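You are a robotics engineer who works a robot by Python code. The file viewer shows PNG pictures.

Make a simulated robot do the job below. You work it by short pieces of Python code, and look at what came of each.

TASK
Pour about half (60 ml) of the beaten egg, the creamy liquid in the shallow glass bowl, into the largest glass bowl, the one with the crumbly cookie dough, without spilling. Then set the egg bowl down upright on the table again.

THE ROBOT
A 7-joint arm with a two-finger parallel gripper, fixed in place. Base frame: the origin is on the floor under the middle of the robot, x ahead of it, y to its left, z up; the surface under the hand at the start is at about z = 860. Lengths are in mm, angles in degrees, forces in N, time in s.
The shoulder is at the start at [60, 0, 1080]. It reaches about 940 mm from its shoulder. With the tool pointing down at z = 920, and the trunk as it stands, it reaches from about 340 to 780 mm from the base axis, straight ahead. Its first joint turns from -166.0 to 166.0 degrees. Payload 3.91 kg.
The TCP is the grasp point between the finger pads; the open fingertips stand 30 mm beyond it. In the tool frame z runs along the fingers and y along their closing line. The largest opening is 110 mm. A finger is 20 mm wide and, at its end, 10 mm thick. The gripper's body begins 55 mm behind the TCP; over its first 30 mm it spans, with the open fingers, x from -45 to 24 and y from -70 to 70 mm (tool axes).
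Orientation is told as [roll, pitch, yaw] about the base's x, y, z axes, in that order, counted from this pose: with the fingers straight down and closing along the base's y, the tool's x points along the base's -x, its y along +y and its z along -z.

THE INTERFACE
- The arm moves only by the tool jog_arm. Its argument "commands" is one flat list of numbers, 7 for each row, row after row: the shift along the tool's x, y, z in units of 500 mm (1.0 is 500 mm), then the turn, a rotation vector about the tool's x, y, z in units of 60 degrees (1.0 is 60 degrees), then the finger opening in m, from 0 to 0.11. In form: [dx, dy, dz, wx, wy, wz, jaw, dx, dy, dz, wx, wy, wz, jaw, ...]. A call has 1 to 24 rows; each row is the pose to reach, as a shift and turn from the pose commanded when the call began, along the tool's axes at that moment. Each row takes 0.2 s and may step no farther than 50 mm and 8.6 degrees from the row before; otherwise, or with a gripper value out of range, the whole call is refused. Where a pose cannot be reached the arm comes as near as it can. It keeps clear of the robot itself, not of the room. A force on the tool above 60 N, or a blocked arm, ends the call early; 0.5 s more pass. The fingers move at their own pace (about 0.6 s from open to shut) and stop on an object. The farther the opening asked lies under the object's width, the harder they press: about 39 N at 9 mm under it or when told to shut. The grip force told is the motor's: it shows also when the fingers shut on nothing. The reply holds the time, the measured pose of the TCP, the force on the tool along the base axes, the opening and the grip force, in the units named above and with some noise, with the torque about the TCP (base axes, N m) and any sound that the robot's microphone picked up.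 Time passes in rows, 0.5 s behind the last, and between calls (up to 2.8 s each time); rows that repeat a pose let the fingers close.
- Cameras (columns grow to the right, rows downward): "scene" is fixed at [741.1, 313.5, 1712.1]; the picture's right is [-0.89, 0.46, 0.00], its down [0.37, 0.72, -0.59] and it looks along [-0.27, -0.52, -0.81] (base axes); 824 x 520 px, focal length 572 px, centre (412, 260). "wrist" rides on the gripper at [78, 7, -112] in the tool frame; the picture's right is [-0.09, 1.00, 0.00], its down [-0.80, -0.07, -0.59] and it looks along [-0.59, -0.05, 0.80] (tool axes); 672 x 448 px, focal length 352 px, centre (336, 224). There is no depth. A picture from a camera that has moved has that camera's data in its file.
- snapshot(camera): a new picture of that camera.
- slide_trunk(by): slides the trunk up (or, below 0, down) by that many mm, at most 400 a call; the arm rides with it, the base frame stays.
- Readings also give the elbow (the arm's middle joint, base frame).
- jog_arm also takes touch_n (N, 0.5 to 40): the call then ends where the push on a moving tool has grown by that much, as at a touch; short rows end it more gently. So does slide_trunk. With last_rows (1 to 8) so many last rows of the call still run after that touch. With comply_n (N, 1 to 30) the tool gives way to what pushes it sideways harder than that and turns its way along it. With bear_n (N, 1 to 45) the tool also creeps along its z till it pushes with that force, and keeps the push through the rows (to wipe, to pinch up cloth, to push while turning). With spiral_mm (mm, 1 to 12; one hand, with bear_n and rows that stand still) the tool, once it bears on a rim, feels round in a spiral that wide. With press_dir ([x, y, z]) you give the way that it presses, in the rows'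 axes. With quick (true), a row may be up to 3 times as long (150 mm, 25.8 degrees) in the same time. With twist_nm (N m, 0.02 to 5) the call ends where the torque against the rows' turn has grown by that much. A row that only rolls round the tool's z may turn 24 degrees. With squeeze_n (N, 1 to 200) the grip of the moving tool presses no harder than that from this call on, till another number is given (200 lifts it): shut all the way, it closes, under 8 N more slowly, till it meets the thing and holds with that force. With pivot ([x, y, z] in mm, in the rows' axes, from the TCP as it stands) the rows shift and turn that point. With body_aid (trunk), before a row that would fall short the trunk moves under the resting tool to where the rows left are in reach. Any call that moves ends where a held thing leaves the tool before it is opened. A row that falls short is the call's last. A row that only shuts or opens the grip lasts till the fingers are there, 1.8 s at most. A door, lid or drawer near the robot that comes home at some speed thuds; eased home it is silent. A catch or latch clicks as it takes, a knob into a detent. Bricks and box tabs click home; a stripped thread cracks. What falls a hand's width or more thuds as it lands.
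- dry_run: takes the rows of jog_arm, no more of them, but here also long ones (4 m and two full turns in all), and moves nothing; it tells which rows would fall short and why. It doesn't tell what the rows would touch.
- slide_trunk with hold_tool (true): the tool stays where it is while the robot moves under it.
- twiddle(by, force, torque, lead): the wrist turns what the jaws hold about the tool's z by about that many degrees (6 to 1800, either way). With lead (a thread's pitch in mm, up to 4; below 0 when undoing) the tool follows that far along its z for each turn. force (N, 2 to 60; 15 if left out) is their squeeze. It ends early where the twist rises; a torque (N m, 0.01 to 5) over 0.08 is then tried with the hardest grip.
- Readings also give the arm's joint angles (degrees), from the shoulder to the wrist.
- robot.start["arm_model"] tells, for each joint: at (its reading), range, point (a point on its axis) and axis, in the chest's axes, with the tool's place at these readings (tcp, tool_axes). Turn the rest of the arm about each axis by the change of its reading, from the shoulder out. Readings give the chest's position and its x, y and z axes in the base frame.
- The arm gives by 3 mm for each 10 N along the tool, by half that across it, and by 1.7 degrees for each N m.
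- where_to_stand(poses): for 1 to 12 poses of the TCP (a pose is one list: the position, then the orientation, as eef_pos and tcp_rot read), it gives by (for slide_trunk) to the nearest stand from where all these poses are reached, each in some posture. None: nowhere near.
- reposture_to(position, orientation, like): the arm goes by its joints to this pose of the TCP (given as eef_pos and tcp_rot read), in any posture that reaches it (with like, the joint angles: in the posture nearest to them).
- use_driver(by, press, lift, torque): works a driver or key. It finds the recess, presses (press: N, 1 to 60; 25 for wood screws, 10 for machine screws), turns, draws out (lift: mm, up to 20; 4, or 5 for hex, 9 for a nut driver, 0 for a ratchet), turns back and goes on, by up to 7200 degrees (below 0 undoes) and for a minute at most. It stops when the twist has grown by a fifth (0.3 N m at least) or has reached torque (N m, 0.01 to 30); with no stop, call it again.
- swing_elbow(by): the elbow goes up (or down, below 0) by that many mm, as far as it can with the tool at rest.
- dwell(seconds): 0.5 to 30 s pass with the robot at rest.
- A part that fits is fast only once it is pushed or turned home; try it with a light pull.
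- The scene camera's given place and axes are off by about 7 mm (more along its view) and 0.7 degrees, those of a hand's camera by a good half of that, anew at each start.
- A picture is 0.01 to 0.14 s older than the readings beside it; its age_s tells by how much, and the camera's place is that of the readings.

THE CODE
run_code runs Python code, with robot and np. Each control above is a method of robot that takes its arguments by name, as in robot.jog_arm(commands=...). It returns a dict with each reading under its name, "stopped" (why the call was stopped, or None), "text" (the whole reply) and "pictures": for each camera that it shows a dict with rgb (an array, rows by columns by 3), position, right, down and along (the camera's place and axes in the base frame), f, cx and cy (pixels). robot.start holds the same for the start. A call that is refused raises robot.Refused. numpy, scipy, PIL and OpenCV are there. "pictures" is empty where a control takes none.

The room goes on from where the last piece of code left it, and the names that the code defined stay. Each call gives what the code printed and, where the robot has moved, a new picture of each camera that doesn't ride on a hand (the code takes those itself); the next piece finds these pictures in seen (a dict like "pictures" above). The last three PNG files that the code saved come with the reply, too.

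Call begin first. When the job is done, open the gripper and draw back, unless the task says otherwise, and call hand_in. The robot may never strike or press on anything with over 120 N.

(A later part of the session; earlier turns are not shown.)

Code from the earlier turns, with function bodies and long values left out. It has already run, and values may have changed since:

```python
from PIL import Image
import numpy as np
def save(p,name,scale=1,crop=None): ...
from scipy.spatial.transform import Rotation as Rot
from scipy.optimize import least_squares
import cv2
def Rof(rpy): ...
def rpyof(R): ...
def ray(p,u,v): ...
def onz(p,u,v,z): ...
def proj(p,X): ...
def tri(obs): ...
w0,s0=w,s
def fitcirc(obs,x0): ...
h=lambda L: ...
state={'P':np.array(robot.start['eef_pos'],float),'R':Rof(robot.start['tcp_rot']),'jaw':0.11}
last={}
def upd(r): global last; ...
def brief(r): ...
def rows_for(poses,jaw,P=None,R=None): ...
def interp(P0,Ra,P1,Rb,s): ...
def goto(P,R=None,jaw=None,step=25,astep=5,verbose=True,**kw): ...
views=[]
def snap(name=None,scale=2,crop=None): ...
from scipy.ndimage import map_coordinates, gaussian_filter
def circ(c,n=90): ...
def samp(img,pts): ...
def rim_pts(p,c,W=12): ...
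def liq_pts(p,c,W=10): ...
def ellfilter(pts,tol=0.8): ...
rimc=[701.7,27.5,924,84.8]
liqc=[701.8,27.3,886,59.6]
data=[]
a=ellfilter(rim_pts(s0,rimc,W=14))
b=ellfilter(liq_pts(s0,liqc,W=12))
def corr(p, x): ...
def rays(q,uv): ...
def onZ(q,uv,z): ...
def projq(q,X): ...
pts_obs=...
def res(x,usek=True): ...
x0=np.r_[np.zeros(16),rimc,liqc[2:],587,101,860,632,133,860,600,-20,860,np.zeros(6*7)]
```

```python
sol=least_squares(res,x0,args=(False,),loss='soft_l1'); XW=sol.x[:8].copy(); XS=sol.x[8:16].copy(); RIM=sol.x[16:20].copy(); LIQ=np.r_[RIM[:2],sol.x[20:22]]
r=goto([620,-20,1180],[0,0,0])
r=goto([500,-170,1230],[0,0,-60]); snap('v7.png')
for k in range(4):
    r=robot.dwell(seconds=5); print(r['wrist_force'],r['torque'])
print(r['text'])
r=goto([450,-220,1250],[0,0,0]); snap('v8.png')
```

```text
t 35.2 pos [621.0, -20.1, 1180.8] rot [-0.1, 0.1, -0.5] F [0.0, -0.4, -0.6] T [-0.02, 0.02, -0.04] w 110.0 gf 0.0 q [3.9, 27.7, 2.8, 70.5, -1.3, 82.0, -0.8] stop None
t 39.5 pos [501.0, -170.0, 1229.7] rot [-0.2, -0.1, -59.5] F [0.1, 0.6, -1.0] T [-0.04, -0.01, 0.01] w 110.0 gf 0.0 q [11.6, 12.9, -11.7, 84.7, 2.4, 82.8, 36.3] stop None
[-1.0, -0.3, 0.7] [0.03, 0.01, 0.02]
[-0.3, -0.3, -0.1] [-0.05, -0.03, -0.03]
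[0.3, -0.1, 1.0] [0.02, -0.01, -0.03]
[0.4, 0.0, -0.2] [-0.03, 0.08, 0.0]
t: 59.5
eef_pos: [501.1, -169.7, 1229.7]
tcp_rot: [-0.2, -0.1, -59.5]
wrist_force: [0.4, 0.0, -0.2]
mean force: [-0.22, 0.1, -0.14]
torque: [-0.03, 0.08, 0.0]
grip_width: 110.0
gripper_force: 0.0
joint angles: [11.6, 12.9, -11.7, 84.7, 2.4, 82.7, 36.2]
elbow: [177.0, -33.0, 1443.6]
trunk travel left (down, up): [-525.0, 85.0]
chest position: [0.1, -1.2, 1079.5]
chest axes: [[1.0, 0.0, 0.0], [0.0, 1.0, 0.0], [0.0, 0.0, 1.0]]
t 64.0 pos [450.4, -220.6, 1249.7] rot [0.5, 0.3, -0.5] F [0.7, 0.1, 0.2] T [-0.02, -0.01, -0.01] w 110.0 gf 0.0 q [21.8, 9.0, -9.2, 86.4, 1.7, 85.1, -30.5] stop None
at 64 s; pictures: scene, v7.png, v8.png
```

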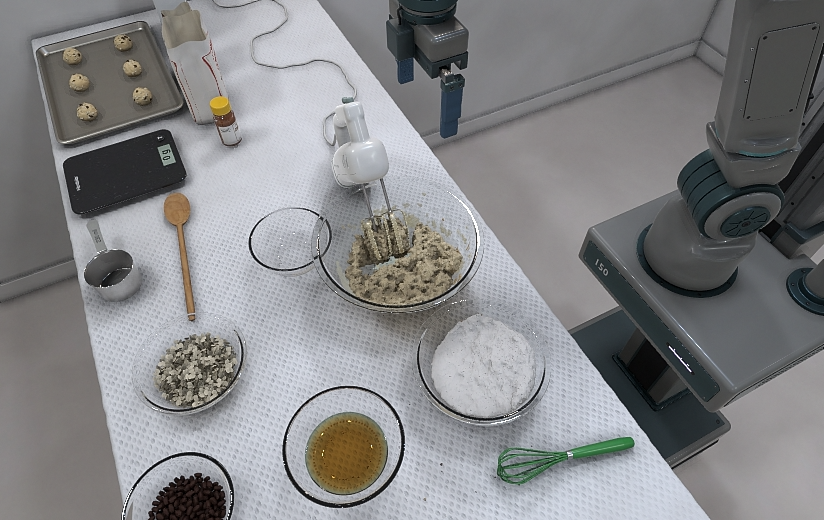

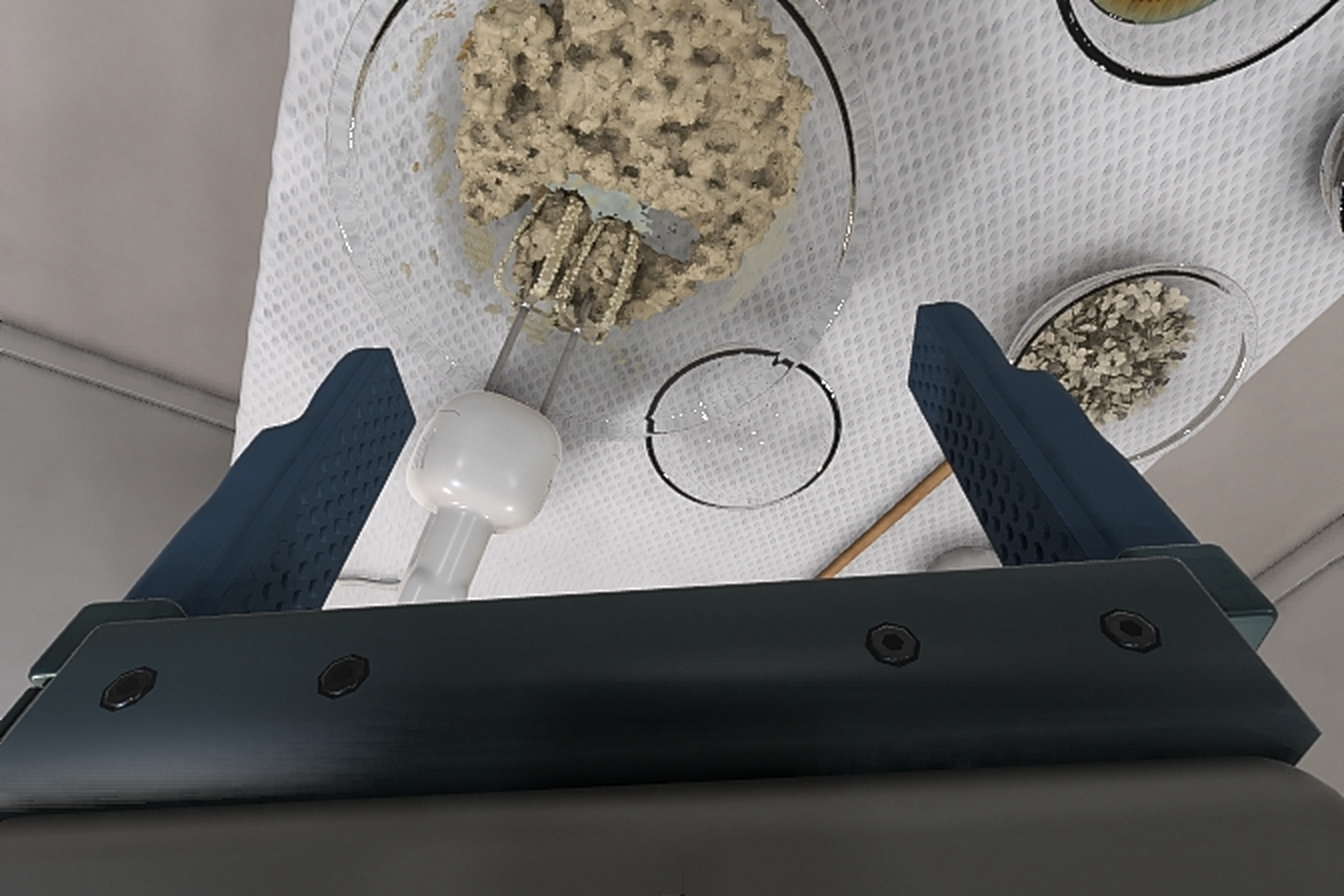

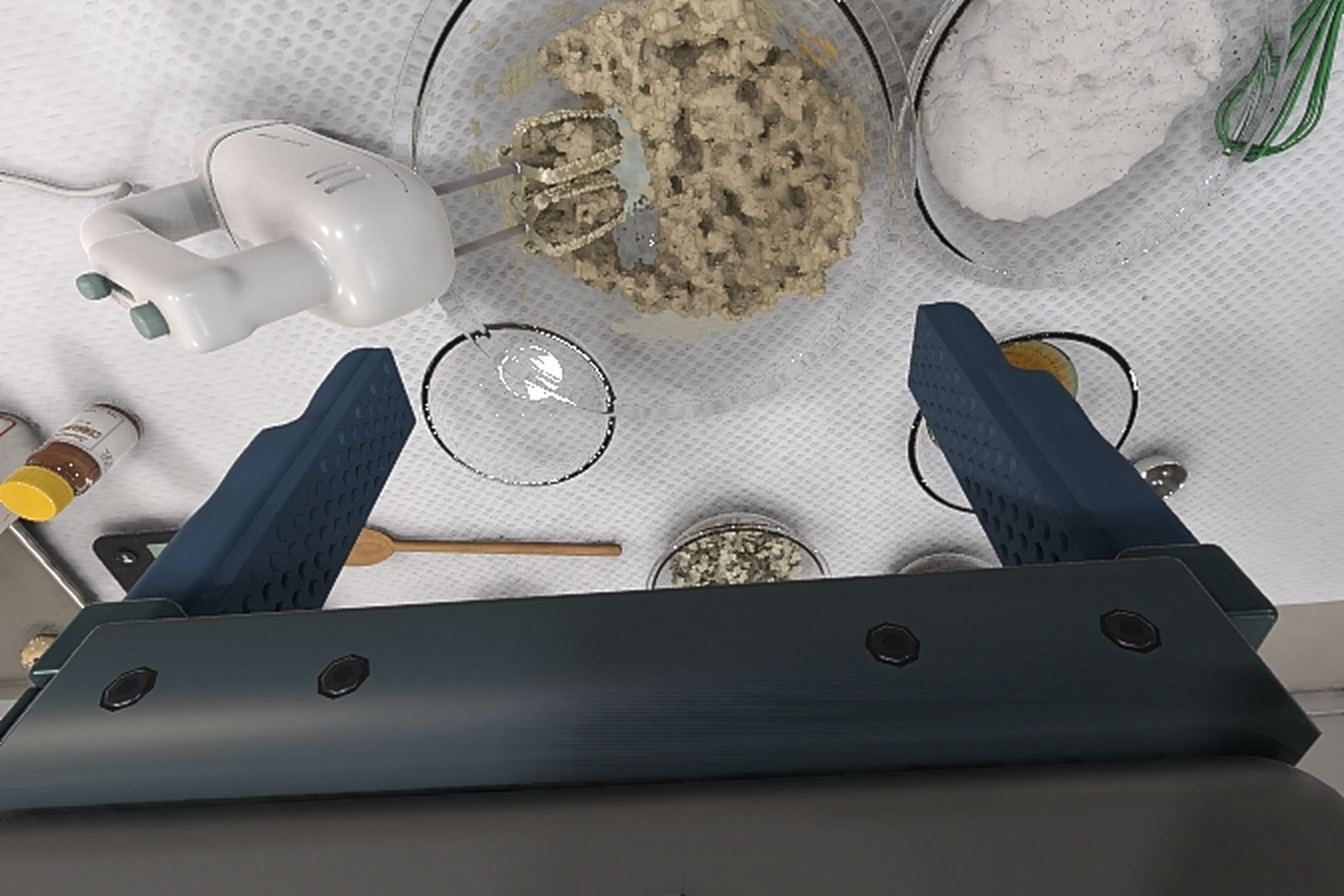

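```python
W=lambda p: corr(p,XW); S=lambda p: corr(p,XS)
def fitc(obs,x0):
    def rs(x):
        return np.concatenate([np.hypot(*(onZ(q,np.array(pts)/2,x[2])[:,:2]-x[:2]).T)-x[3] for q,pts in obs])
    r=least_squares(rs,x0); return r.x.round(1),r.fun.round(1)
def triq(obs):
    A=np.zeros((3,3));b=np.zeros(3)
    for q,u,v in obs:
        d=rays(q,np.array([u,v])/2)[0]; d/=np.linalg.norm(d); M=np.eye(3)-np.outer(d,d);A+=M;b+=M@q['position']
    X=np.linalg.solve(A,b); return X.round(1),[np.round(projq(q,X)[0]*2-[u,v],1) for q,u,v in obs]
print(len(views))
BIG,e=fitc([(S(s0),[(624,490),(967,490),(800,627),(680,594),(925,575)]),(W(views[0]),[(525,170),(490,285),(420,345)]),(W(views[4]),[(480,313),(760,520),(270,400),(650,360)]),(W(views[7]),[(326,160),(876,170),(600,438),(830,340)]),(W(views[8]),[(393,130),(660,418),(905,190)]),(W(views[1]),[(320,20),(250,175),(130,232)])],[490,-230,980,140]); print('big',BIG,e)
FL,e=fitc([(S(s0),[(826,720),(1100,725),(970,852),(960,597)]),(W(views[0]),[(518,50),(855,60),(690,238)]),(W(views[4]),[(597,80),(410,307),(540,240)]),(W(views[8]),[(903,130),(1040,288)])],[480,0,950,100]); print('flour',FL,e)
print('mixer button',triq([(S(s0),696,198),(W(views[8]),148,320)]))
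print('shaft top 1',triq([(S(s0),764,358),(W(views[8]),436,190),(W(views[7]),490,390)]))
print('shaft top 2',triq([(S(s0),728,370),(W(views[8]),455,250),(W(views[7]),545,412)]))
print('shaft bottom 1',triq([(S(s0),779,420),(W(views[8]),515,170),(W(views[7]),526,305)]))
print('choc',fitc([(S(s0),[(380,905),(468,990),(245,1030),(290,940)]),(W(views[3]),[(1078,350),(1210,449),(1300,110)]),(W(views[6]),[(272,350),(160,463),(50,140)])],[860,30,940,70]))
print('scoop',triq([(W(views[0]),897,437),(W(views[6]),508,545)]))
print('whisk tip',triq([(W(views[0]),895,115),(S(s0),995,940)]))
def mf(sec=5):
    r=upd(robot.dwell(seconds=sec)); return np.array(r['mean force'])
for k in range(6): print(mf(5))
for k in range(2): print(mf(20))
```

```text
9
big [ 493.4 -227.6  968.   141.7] [-2.2  0.4  0.6 -0.1 -1.3  0.8 -3.  -2.   0.4  0.4  1.3  1.2  1.4  0.3
  0.3  5.2 -2.1  0.5 -2.6  1.1 -0.1 -0.4]
flour [474.9  12.5 948.4  99.9] [-0.3  0.4  2.3  2.6 -4.  -2.7 -0.8  1.7  2.  -0.6 -0.4 -0.2]
mixer button (array([ 479.7, -429.8, 1102.6]), [array([1.4, 2. ]), array([-4.3,  3.1])])
shaft top 1 (array([ 467.9, -335.1,  997.6]), [array([0.8, 0.7]), array([-1.2,  2.4]), array([-0.9, -0.5])])
shaft top 2 (array([ 500.7, -335.5,  997.4]), [array([1.7, 1.4]), array([-2.8,  5. ]), array([-1.5, -1.7])])
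shaft bottom 1 (array([ 471.2, -301.7,  952.5]), [array([0.9, 1. ]), array([ 1.4, -1.3]), array([0.3, 3.7])])
choc (array([925. ,  10. , 925.9,  71.9]), array([-0.4, -1.2, -2.1,  2.1, -0.9,  0.4,  1.3,  0.7, -0.1,  0.1]))
scoop (array([797.5, 183.3, 886.3]), [array([0.9, 1.6]), array([ 2. , -2.2])])
whisk tip (array([523.2, 150.4, 891.6]), [array([-1.7,  1.7]), array([2. , 0.6])])
[0.1  0.   0.05]
[0.15 0.02 0.09]
[-0.07  0.02  0.  ]
[-0.03  0.12  0.05]
[ 0.01 -0.04  0.05]
[-0.02  0.05 -0.05]
[0.02 0.   0.05]
[-0.01 -0.03 -0.02]
at 134 s; pictures: scene
```

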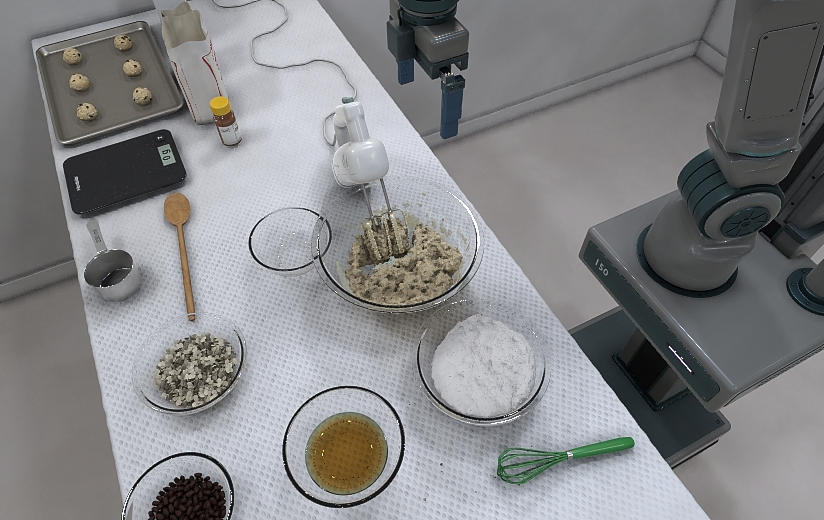

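```python
r=goto([620,60,1180],[0,0,-45])
Rs=Rot.from_euler('x',-35,degrees=True).as_matrix()@Rof([0,0,-90]); print(Rs[:,2],rpyof(Rs))
r=goto([690,150,1060],Rs)
r=goto([695,150,975],Rs); p=snap('v9.png')
```

```text
t 139.0 pos [618.3, 59.6, 1181.7] rot [-0.3, -0.2, -44.5] F [-0.6, 0.8, -0.3] T [-0.02, 0.0, 0.0] w 110.0 gf 0.0 q [-8.2, 27.6, -3.0, 70.9, 1.0, 81.7, 49.9] stop None
[ 0.         -0.57357644 -0.81915204] [-6.36110936e-15 -3.50000000e+01 -9.00000000e+01]
t 143.1 pos [690.7, 151.0, 1058.9] rot [0.3, -34.8, -90.5] F [-0.5, -0.3, -0.3] T [-0.03, 0.0, 0.02] w 110.0 gf 0.0 q [-30.9, 56.6, -20.6, 46.8, -16.0, 89.6, 109.6] stop None
t 144.9 pos [694.4, 148.8, 973.9] rot [0.1, -35.1, -90.0] F [0.0, 0.0, 0.0] T [-0.01, 0.0, 0.02] w 110.0 gf 0.0 q [-30.3, 61.1, -18.2, 51.5, -17.1, 81.4, 113.9] stop None
at 145 s; pictures: scene, v9.png
```

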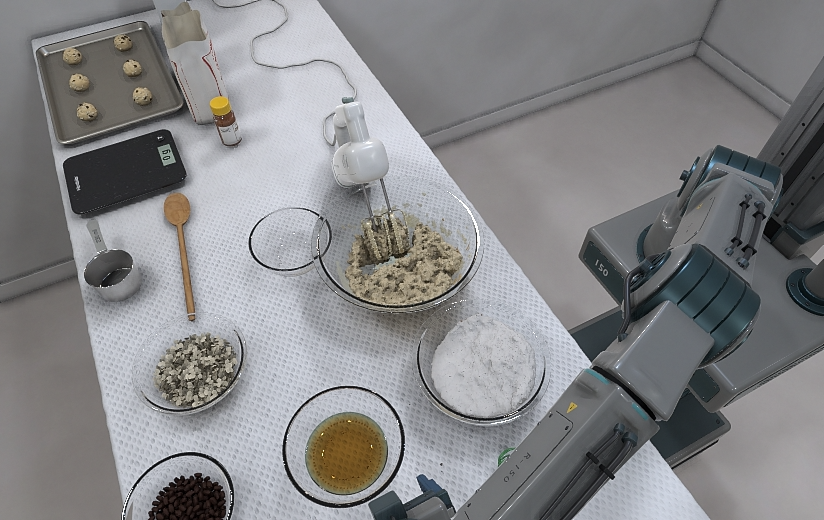

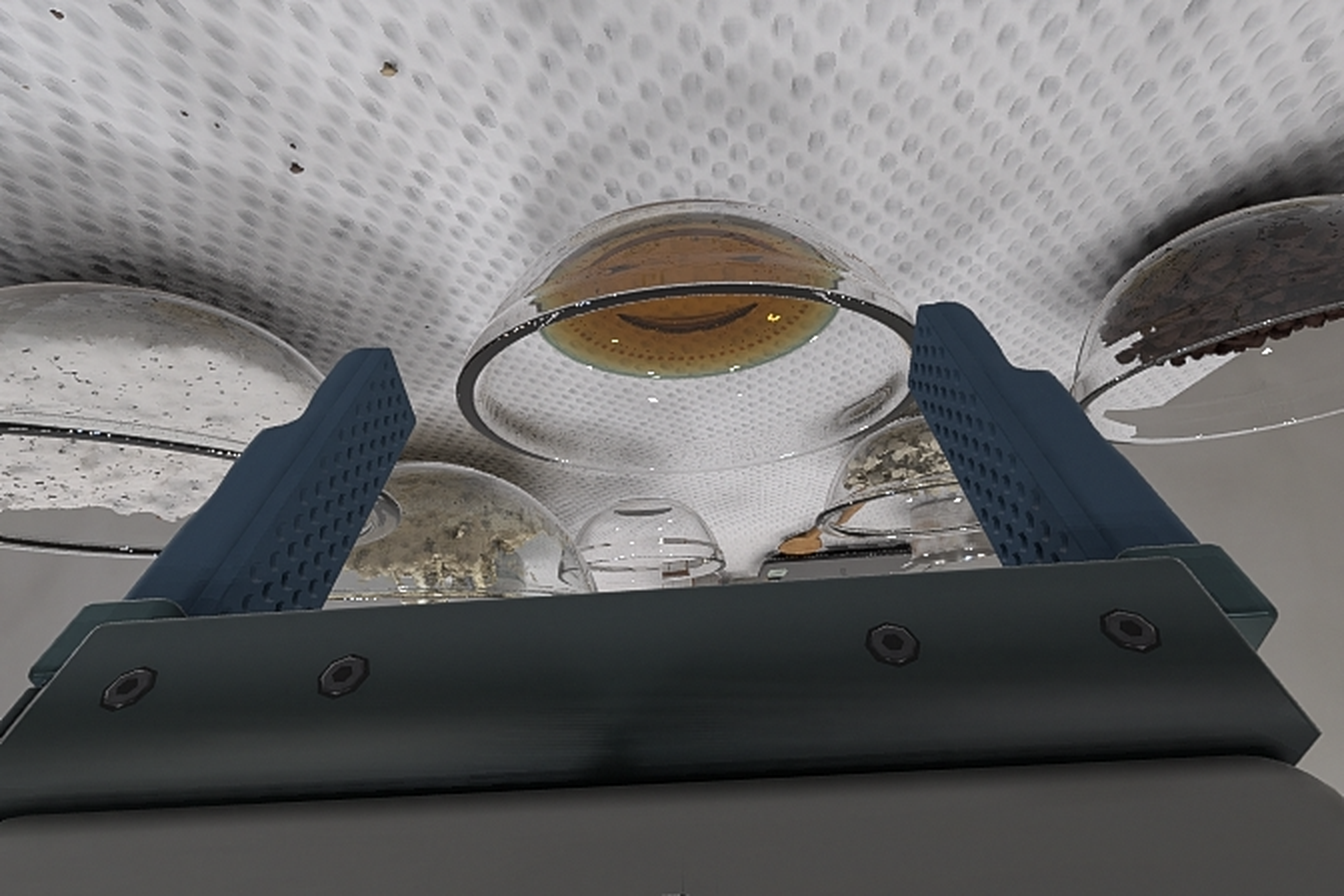

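```python
ims=[np.asarray(robot.snapshot(camera='wrist')['pictures']['wrist']['rgb']).astype(float) for _ in range(4)]
p9=views[9]; avg=np.mean(ims,0)
q=W(p9)
crop=(215,85,475,250); sc=6
im=Image.fromarray(avg.astype(np.uint8)).crop(crop); im=im.resize((im.width*sc,im.height*sc),Image.BICUBIC)
a=np.array(im).copy()
for c in (RIM,LIQ):
    for u,v in projq(q,circ(c,60)): cv2.circle(a,(int((u-crop[0])*sc),int((v-crop[1])*sc)),2,(255,0,0),-1)
Image.fromarray(a).save('a.png')
```

```text
at 145 s; pictures: a.png
```

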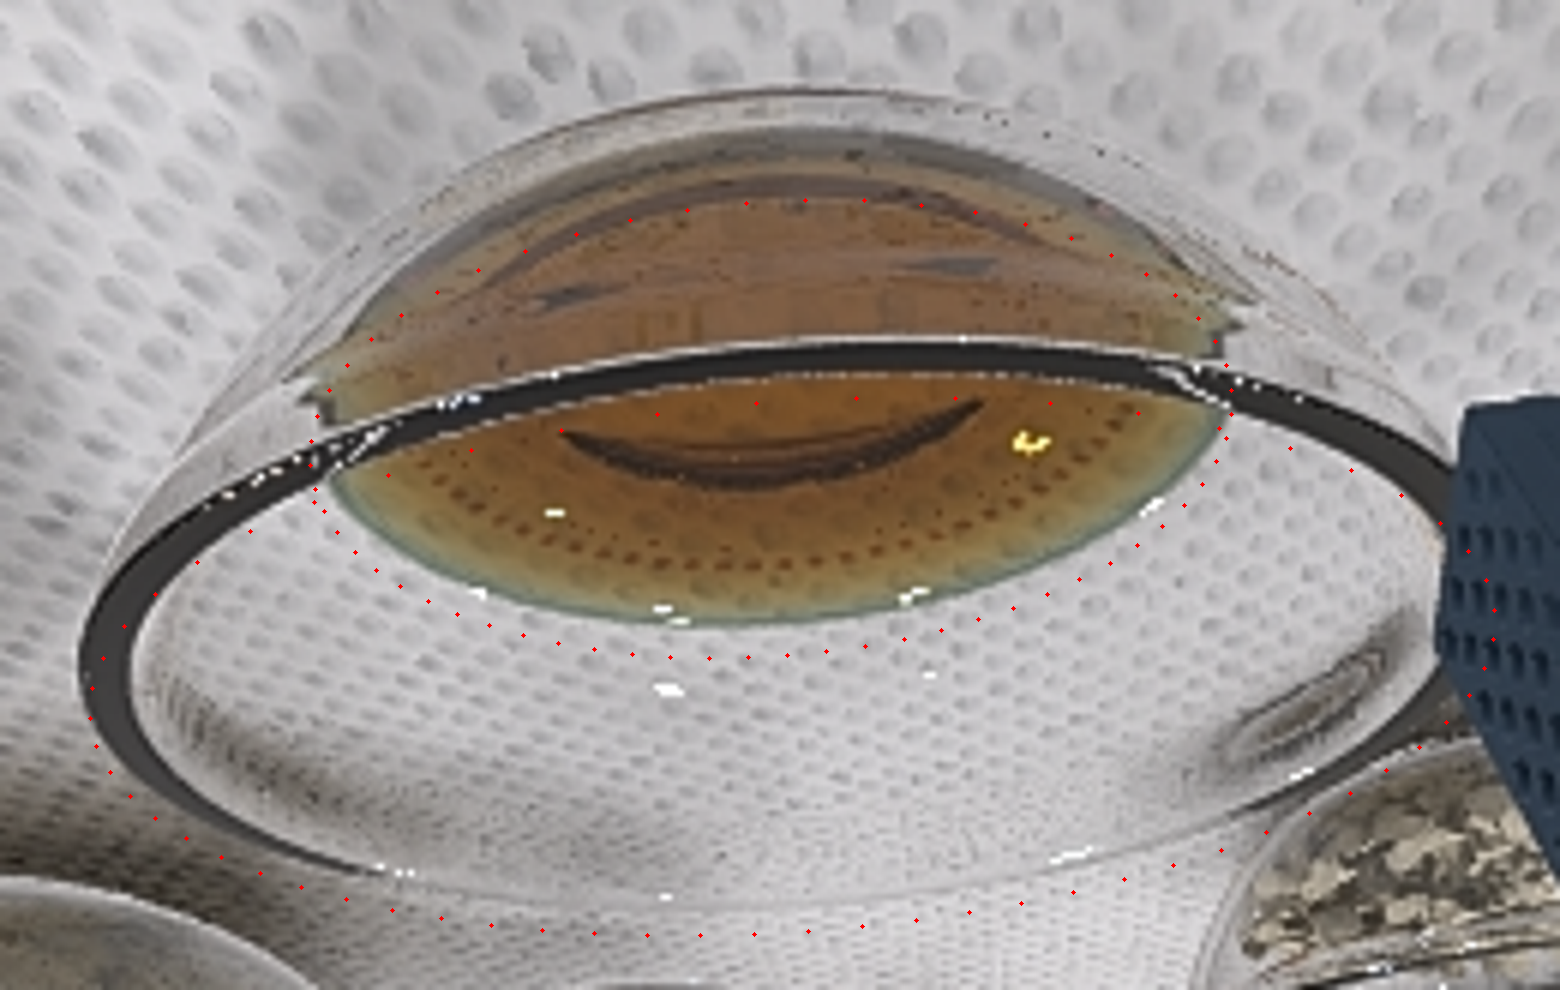

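```python
cv=lambda L: np.array(L,float)/6+[215,85]
rim9=cv([(78,670),(88,620),(110,577),(150,537),(200,503),(300,452),(400,415),(500,387),(600,366),(700,351),(800,342),(900,339),(1000,342),(1100,351),(1200,369),(1300,396),(1400,437),(90,720),(130,775),(200,825),(300,866),(400,889),(500,903),(700,912),(900,897),(1100,860),(1250,815),(1350,765),(1420,715)])
liq9=cv([(345,500),(400,548),(470,587),(560,614),(650,626),(750,628),(850,619),(950,596),(1050,561),(1130,521),(1190,472),(1222,427)])
data=data[:8]+[(p9,'w',rim9,liq9)]
pts_obs['sp1']=pts_obs['sp1'][:5]+[(8,296,168)]
pts_obs['sp2']=pts_obs['sp2'][:5]+[(8,389,69)]
pts_obs['sp3']=pts_obs['sp3'][:4]+[(8,427,327)]
x0=np.r_[sol.x[:31],np.zeros(6*9)]
sol=least_squares(res,x0,args=(False,),loss='soft_l1'); x=sol.x
print(sol.cost,'w',x[:8].round(3),'s',x[8:16].round(3),'rim',x[16:20].round(1),'liq',x[20:22].round(1),x[22:31].round(1),x[31+48:].round(2))
XW=sol.x[:8].copy(); XS=sol.x[8:16].copy(); RIM=sol.x[16:20].copy(); LIQ=np.r_[RIM[:2],sol.x[20:22]]
q=corr(W(p9),np.r_[x[31+48:37+48],0,0])
sil=cv([(110,560),(150,497),(200,428),(250,367),(300,314),(350,266),(400,221),(450,185),(500,156),(550,133),(600,116),(700,95),(800,87),(900,93),(1000,113),(1100,150),(1200,205),(1280,263),(1340,317),(1400,383),(1445,445)])
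zs=np.arange(858,926,3.)
tab=np.array([[np.hypot(*(onZ(q,uv,z)[0,:2]-RIM[:2])) for z in zs] for uv in sil])
for z,col in zip(zs,tab.T): print(z, 'L %.1f (%d)'%(col[:13].min(),col[:13].argmin()),'R %.1f (%d)'%(col[12:].min(),12+col[12:].argmin()))
```

```text
69.4267377664122 w [ 0.192  0.318  0.089  3.232 -2.066  6.961 -0.    -0.   ] s [-0.06  -0.044  0.047 -0.157 -3.554 12.646 -0.     0.   ] rim [702.1  29.7 919.1  83.8] liq [880.7  59.2] [5.860e+02 1.015e+02 8.590e+02 6.295e+02 1.330e+02 8.588e+02 5.861e+02
 2.000e-01 8.590e+02] [-0.04 -0.01  0.01 -0.03  0.45 -0.08]
858.0 L 39.7 (11) R 39.8 (12)
861.0 L 43.5 (11) R 43.5 (12)
864.0 L 47.3 (11) R 47.3 (12)
867.0 L 51.1 (11) R 51.1 (12)
870.0 L 54.6 (7) R 54.8 (13)
873.0 L 57.3 (6) R 58.0 (14)
876.0 L 59.7 (5) R 60.8 (15)
879.0 L 61.8 (5) R 63.6 (15)
882.0 L 64.2 (5) R 65.7 (16)
885.0 L 66.2 (4) R 68.1 (16)
888.0 L 68.4 (4) R 70.1 (17)
891.0 L 70.4 (3) R 72.0 (17)
894.0 L 72.3 (3) R 73.9 (18)
897.0 L 74.2 (2) R 75.5 (18)
900.0 L 75.8 (2) R 77.3 (18)
903.0 L 77.7 (2) R 78.4 (19)
906.0 L 79.1 (1) R 79.8 (19)
909.0 L 80.6 (1) R 80.8 (20)
912.0 L 82.1 (0) R 81.9 (20)
915.0 L 83.4 (0) R 83.4 (20)
918.0 L 85.0 (0) R 85.3 (20)
921.0 L 87.1 (0) R 87.5 (20)
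924.0 L 89.6 (0) R 90.2 (20)
at 145 s; pictures: none, as the robot has not moved
```

```python
BIG,e=fitc([(S(s0),[(624,490),(967,490),(800,627),(680,594),(925,575)]),(W(views[0]),[(525,170),(490,285),(420,345)]),(W(views[4]),[(480,313),(760,520),(270,400),(650,360)]),(W(views[7]),[(326,160),(876,170),(600,438),(830,340)]),(W(views[8]),[(393,130),(660,418),(905,190)]),(W(views[1]),[(320,20),(250,175),(130,232)])],[490,-230,980,140]); print('big',BIG,e)
Rg=Rof([-25.5,0,0]); print(Rg[:,2])
Pg=np.array([RIM[0],RIM[1]+80.6,916.3])
Rx=lambda a: Rot.from_euler('x',a,degrees=True).as_matrix()
LIP0=np.array([RIM[0],RIM[1]-81.5,919.1])
def pour_pose(lip,th):
    return np.array(lip)+Rx(th)@(Pg-LIP0), Rx(th)@Rg
print(pour_pose([495,-190,985],55))
r=goto([695,150,1040],Rs)
r=goto(Pg-Rg[:,2]*130,Rg,jaw=0.034)
poses=[(Pg,Rg),(Pg+[0,0,130],Rg),pour_pose([495,-190,1050],0),pour_pose([495,-190,1010],30),pour_pose([495,-190,985],45),pour_pose([495,-190,985],60)]
print(robot.dry_run(commands=rows_for(poses,0.034))['text'])
r=goto(Pg-Rg[:,2]*60,Rg); p=snap('a.png')
```

```text
big [ 493.  -227.6  960.3  141.8] [-2.2  0.7  0.7 -0.  -1.1  0.6 -3.2 -2.2  0.2  0.5  1.2  1.2  1.3  0.5
  0.2  5.4 -2.1  0.5 -2.6  1.  -0.1 -0.3]
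[ 0.         -0.4305111  -0.90258528]
(array([ 495.        ,  -94.72963394, 1116.17853236]), array([[-1.        ,  0.        ,  0.        ],
       [ 0.        ,  0.8703557 ,  0.49242356],
       [ 0.        ,  0.49242356, -0.8703557 ]]))
t 146.4 pos [694.9, 149.7, 1040.1] rot [0.2, -34.9, -90.0] F [0.3, 0.3, 0.0] T [-0.02, 0.01, -0.01] w 110.0 gf 0.1 q [-30.1, 57.9, -18.8, 46.7, -17.2, 88.3, 110.4] stop None
t 153.3 pos [702.8, 167.5, 1032.9] rot [-25.5, 0.0, -0.1] F [0.9, -0.4, -0.6] T [0.04, -0.04, -0.02] w 34.0 gf 0.1 q [-21.7, 57.5, -0.2, 44.0, -23.5, 88.6, 24.5] stop None
every row is in reach
t 154.9 pos [701.0, 133.3, 970.4] rot [-25.5, 0.0, 0.3] F [-0.2, 0.3, -0.5] T [0.04, 0.0, 0.02] w 34.0 gf 0.1 q [-19.5, 57.1, -0.9, 55.1, -24.0, 77.6, 26.0] stop None
at 155 s; pictures: scene, a.png
```

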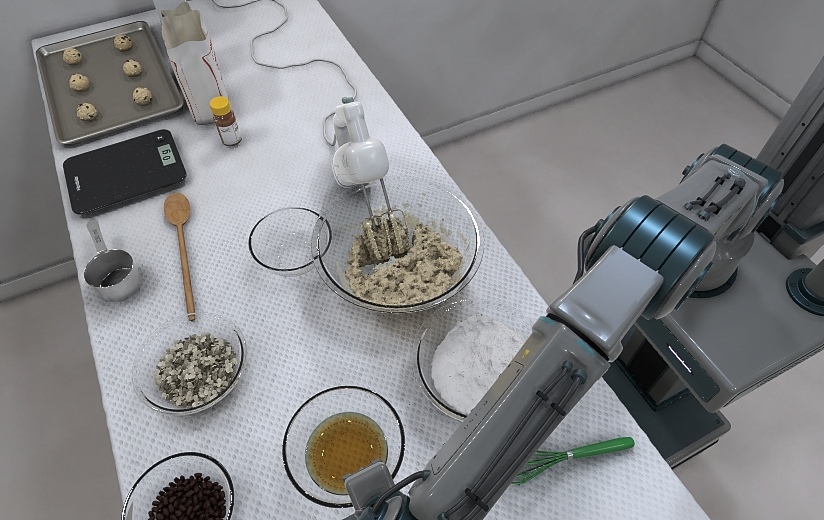

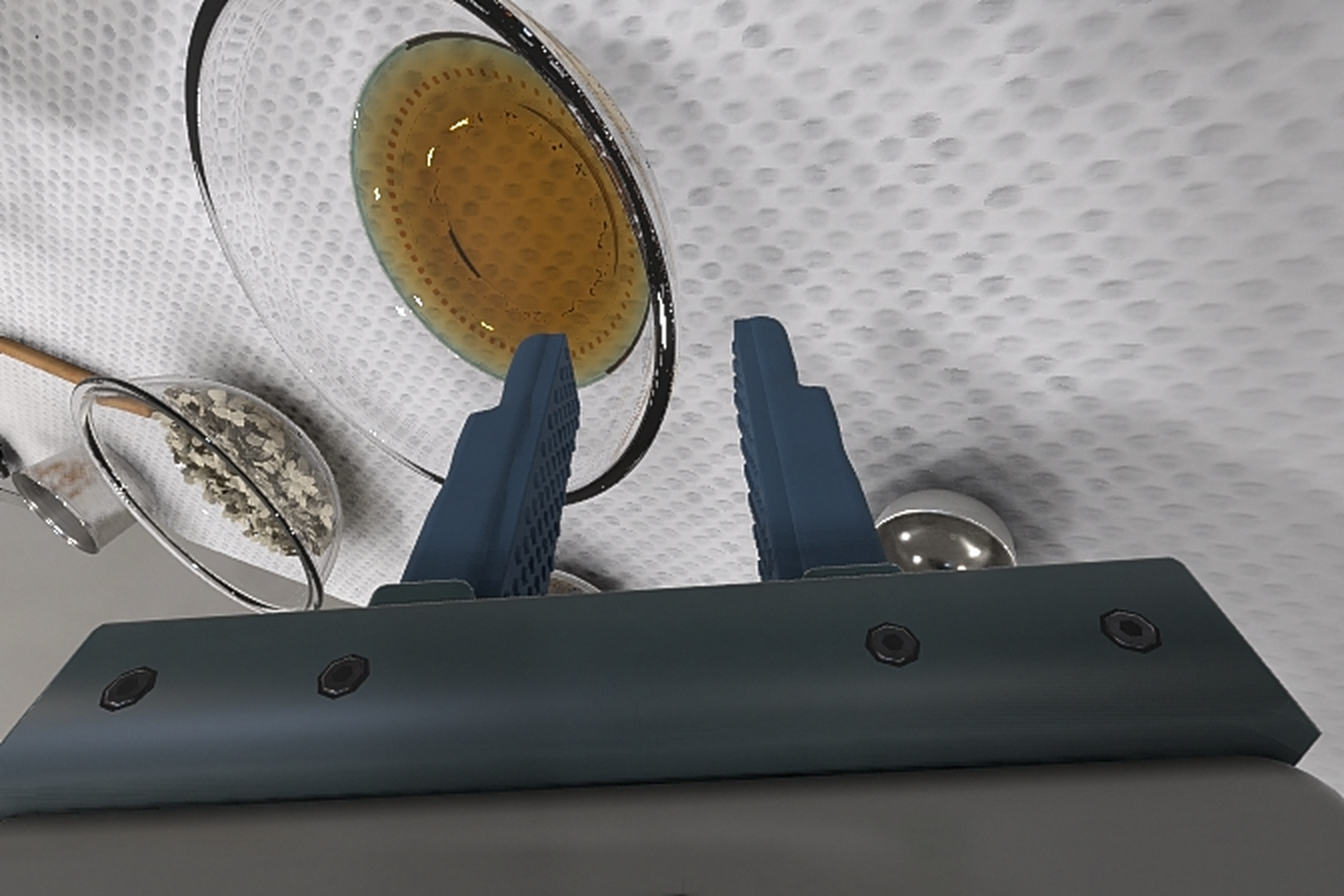

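```python
F0=mf(30); print('zero',F0)
def overlay(p,name,circles=(),pts=(),sc=2,crop=None,cam=W):
    q=cam(p); crop=crop or (0,0,p['rgb'].shape[1],p['rgb'].shape[0])
    im=Image.fromarray(np.asarray(p['rgb']).astype(np.uint8)).crop(crop); a=np.array(im.resize((im.width*sc,im.height*sc),Image.BICUBIC)).copy()
    for c in circles:
        for u,v in projq(q,circ(c,72)): cv2.circle(a,(int((u-crop[0])*sc),int((v-crop[1])*sc)),2,(255,0,0),-1)
    for X in pts:
        for u,v in projq(q,X): cv2.circle(a,(int((u-crop[0])*sc),int((v-crop[1])*sc)),2,(0,255,0),-1)
    Image.fromarray(a).save(name)
r=goto(Pg-Rg[:,2]*25,Rg,step=8,touch_n=4)
r=goto(Pg-Rg[:,2]*25,Rg,step=8)
p=snap()
tips=np.array([[sx*10,sy*17,30] for sx in(-1,1) for sy in(-1,1)])@state['R'].T+state['P']
overlay(p,'a.png',[RIM,LIQ],[tips],sc=3,crop=(20,0,500,320))
```

```text
zero [0.03 0.   0.  ]
t 187.0 pos [704.1, 121.3, 939.7] rot [-25.6, 0.2, -0.2] F [-0.9, 0.5, -0.2] T [0.0, -0.04, 0.01] w 34.0 gf 0.0 q [-18.7, 59.1, -1.3, 56.6, -24.0, 74.3, 26.8] stop None
t 187.7 pos [701.7, 122.8, 938.6] rot [-25.6, 0.1, -0.2] F [0.3, 0.2, 0.3] T [0.02, 0.0, -0.05] w 34.0 gf 0.1 q [-18.9, 58.8, -1.4, 57.4, -24.0, 73.8, 27.1] stop None
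at 188 s; pictures: scene, a.png
```

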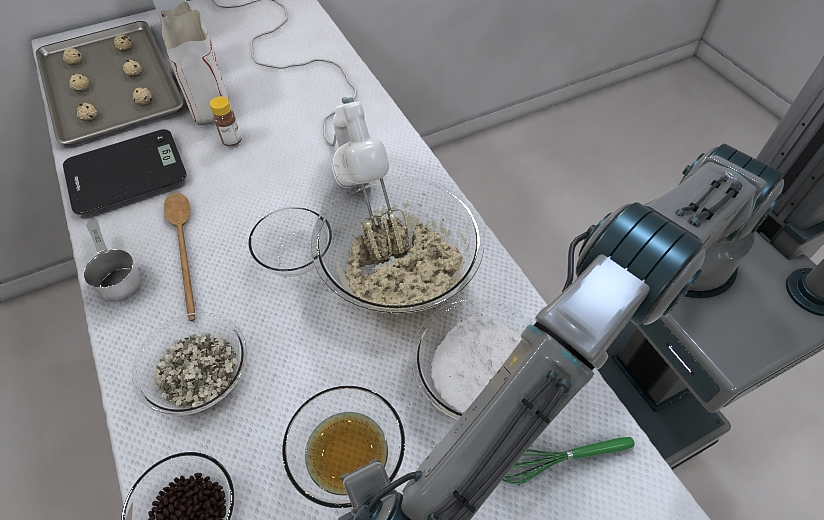

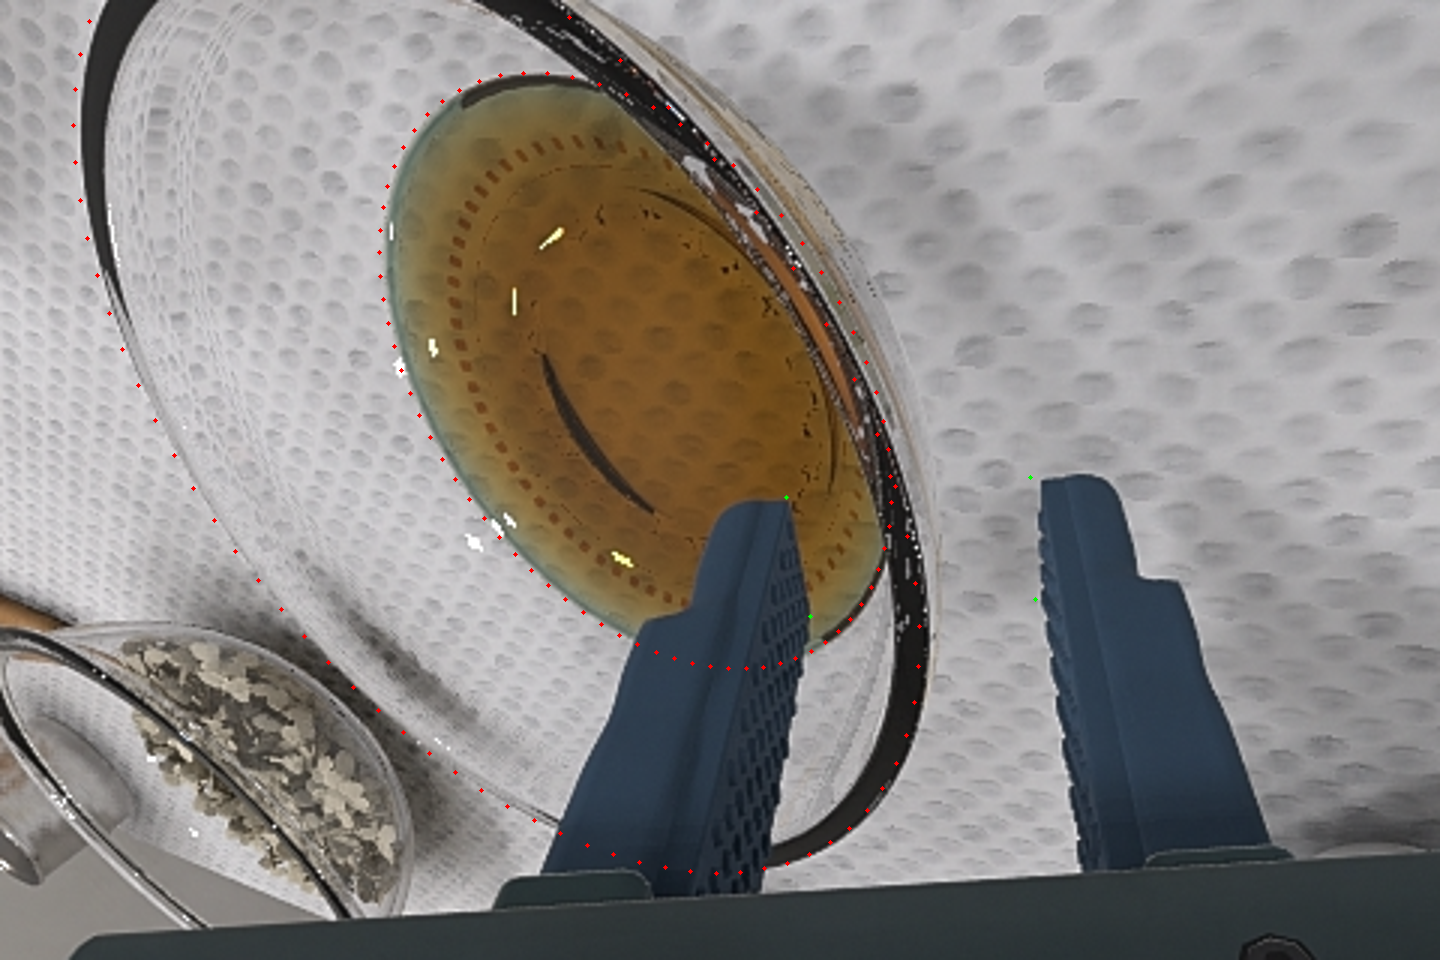

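```python
r=goto(Pg,Rg,jaw=0.026,step=5,touch_n=4)
print(Rg.T@(state['P']-Pg))
p=snap()
overlay(p,'a.png',[RIM,LIQ],[],sc=3,crop=(0,0,480,320))
```

```text
t 190.1 pos [700.9, 110.2, 917.9] rot [-25.2, -0.2, 0.1] F [-0.1, 0.7, 0.5] T [0.02, 0.01, -0.02] w 25.9 gf 0.2 q [-17.9, 59.2, -1.5, 60.2, -24.3, 70.0, 27.1] stop None
[ 1.17982306 -0.81796077 -1.3825384 ]
at 190 s; pictures: scene, a.png
```

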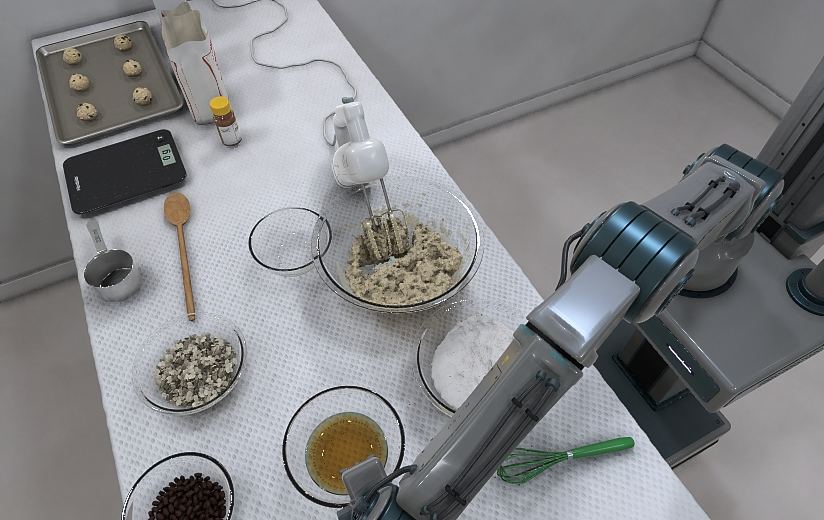

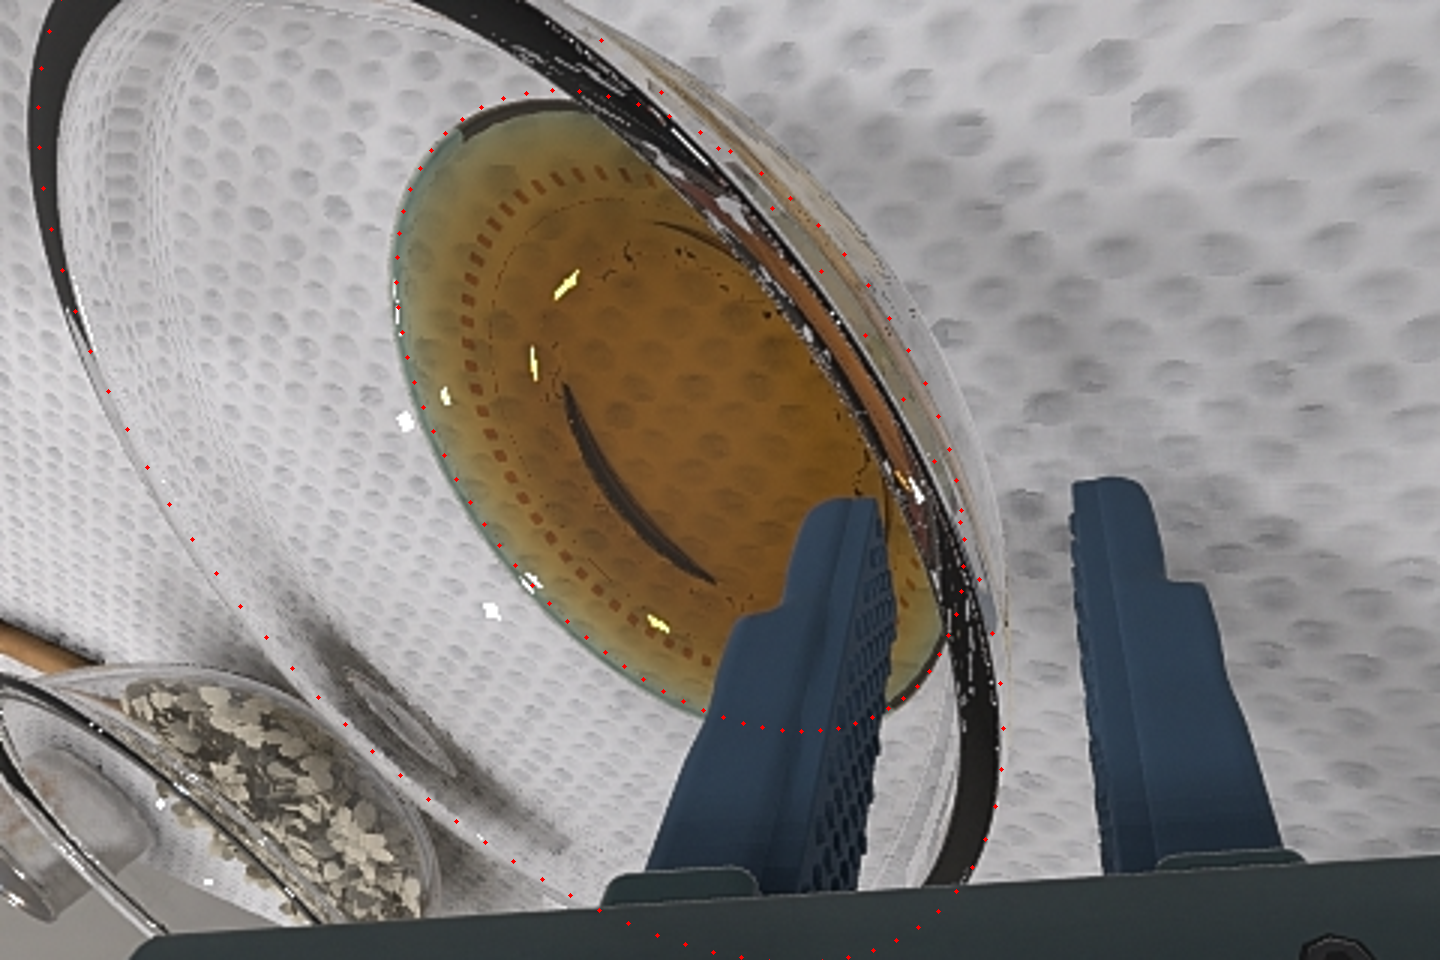

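```python
r=goto(Pg+Rg[:,2]*0.5,Rg,step=5)
p_pre=snap()
def hold(jaws,**kw):
    c=[]
    for j in jaws: c+=[0,0,0,0,0,0,float(j)]
    state['jaw']=float(jaws[-1])
    r=upd(robot.jog_arm(commands=c,**kw)); brief(r); return r
r=hold([0.022,0.018,0.014,0.011,0.011])
r=hold([0.008,0.005,0.002,0.0,0.0,0.0,0,0])
print(r['text'])
p_grip=snap()
overlay(p_grip,'a.png',[RIM,LIQ],[],sc=3,crop=(0,0,480,320))
```

```text
t 191.0 pos [701.2, 110.1, 914.8] rot [-25.7, 0.1, 0.1] F [-0.1, 0.0, -0.2] T [0.0, 0.03, -0.03] w 25.9 gf 0.0 q [-18.0, 59.8, -1.7, 59.3, -24.5, 70.5, 27.1] stop None
t 192.2 pos [701.1, 110.0, 914.9] rot [-25.8, 0.1, 0.2] F [0.4, 0.1, 0.2] T [-0.02, 0.02, 0.02] w 10.8 gf 0.1 q [-18.0, 59.8, -1.7, 59.3, -24.4, 70.5, 27.0] stop None
t 195.4 pos [701.0, 109.1, 915.2] rot [-25.2, 0.0, 0.2] F [-0.8, 0.1, 0.0] T [0.33, -0.01, 0.01] w 5.7 gf 38.3 q [-17.9, 59.5, -1.6, 59.9, -24.2, 70.0, 27.0] stop None
t: 195.4
eef_pos: [701.0, 109.1, 915.2]
tcp_rot: [-25.2, 0.0, 0.2]
wrist_force: [-0.8, 0.1, 0.0]
mean force: [-0.34, -0.1, -0.05]
torque: [0.33, -0.01, 0.01]
grip_width: 5.7
gripper_force: 38.3
joint angles: [-17.9, 59.5, -1.6, 59.9, -24.2, 70.0, 27.0]
elbow: [389.6, 105.2, 1237.4]
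joints allow a turn about the tool's z of: [180.0, -210.0]
trunk travel left (down, up): [-525.0, 85.0]
chest position: [-0.2, 0.7, 1078.8]
chest axes: [[1.0, 0.0, -0.0004], [0.0, 1.0, -0.0001], [0.0004, 0.0001, 1.0]]
at 195 s; pictures: scene, a.png
```

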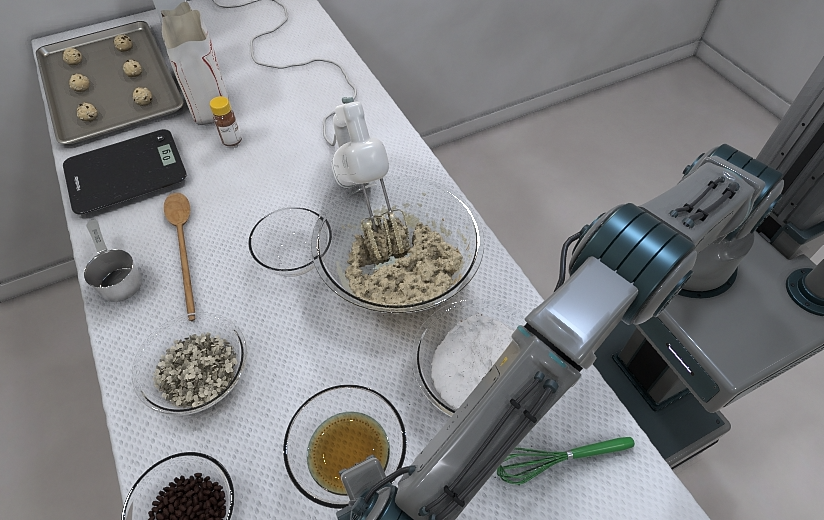

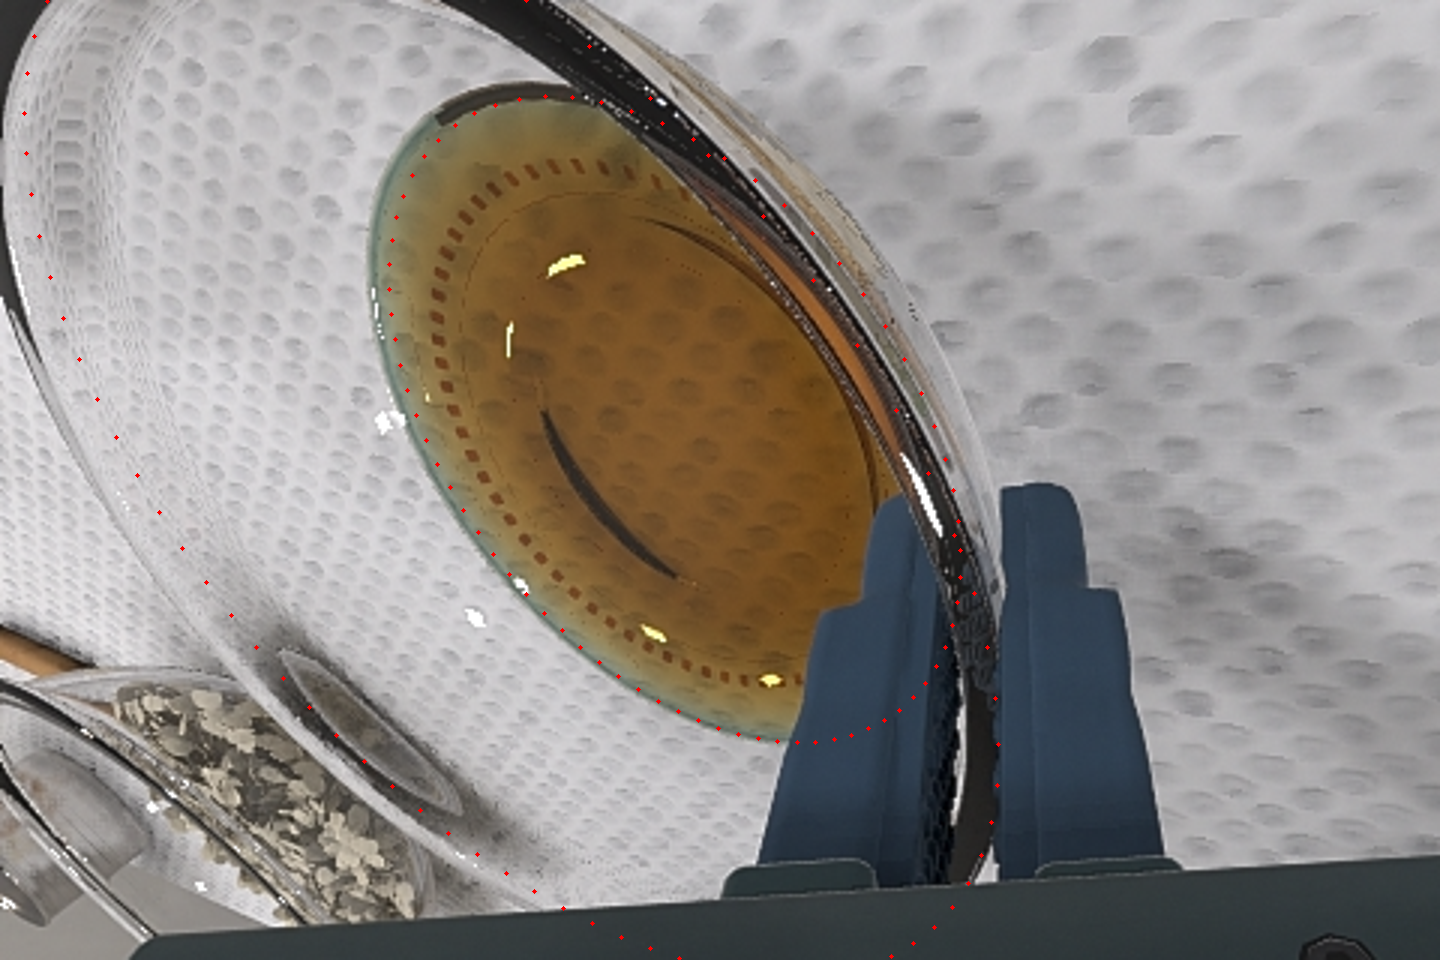

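```python
Pgrip,Rgrip=state['P'].copy(),state['R'].copy()
r=goto(Pgrip+[0,0,15],Rgrip,step=3)
p=snap(); overlay(p,'a.png',[RIM+[0,0,15,0],LIQ+[0,0,15,0]],[],sc=3,crop=(0,0,480,320))
print(mf(10)); brief(last)
p=snap(); overlay(p,'b.png',[RIM+[0,0,15,0],LIQ+[0,0,15,0]],[],sc=3,crop=(0,0,480,320))
```

```text
t 197.8 pos [703.0, 111.1, 930.4] rot [-25.7, 0.0, 0.2] F [0.8, -0.5, -4.2] T [0.34, 0.03, 0.01] w 5.7 gf 38.5 q [-18.1, 58.6, -1.8, 59.0, -24.3, 71.8, 26.5] stop None
[ 0.06 -0.02 -4.42]
t 207.8 pos [703.5, 111.3, 930.5] rot [-25.7, 0.0, 0.2] F [-0.7, 0.3, -4.2] T [0.34, -0.01, -0.01] w 5.7 gf 38.9 q [-18.1, 58.7, -1.8, 58.8, -24.3, 72.0, 26.4] stop None
at 208 s; pictures: scene, a.png, b.png
```

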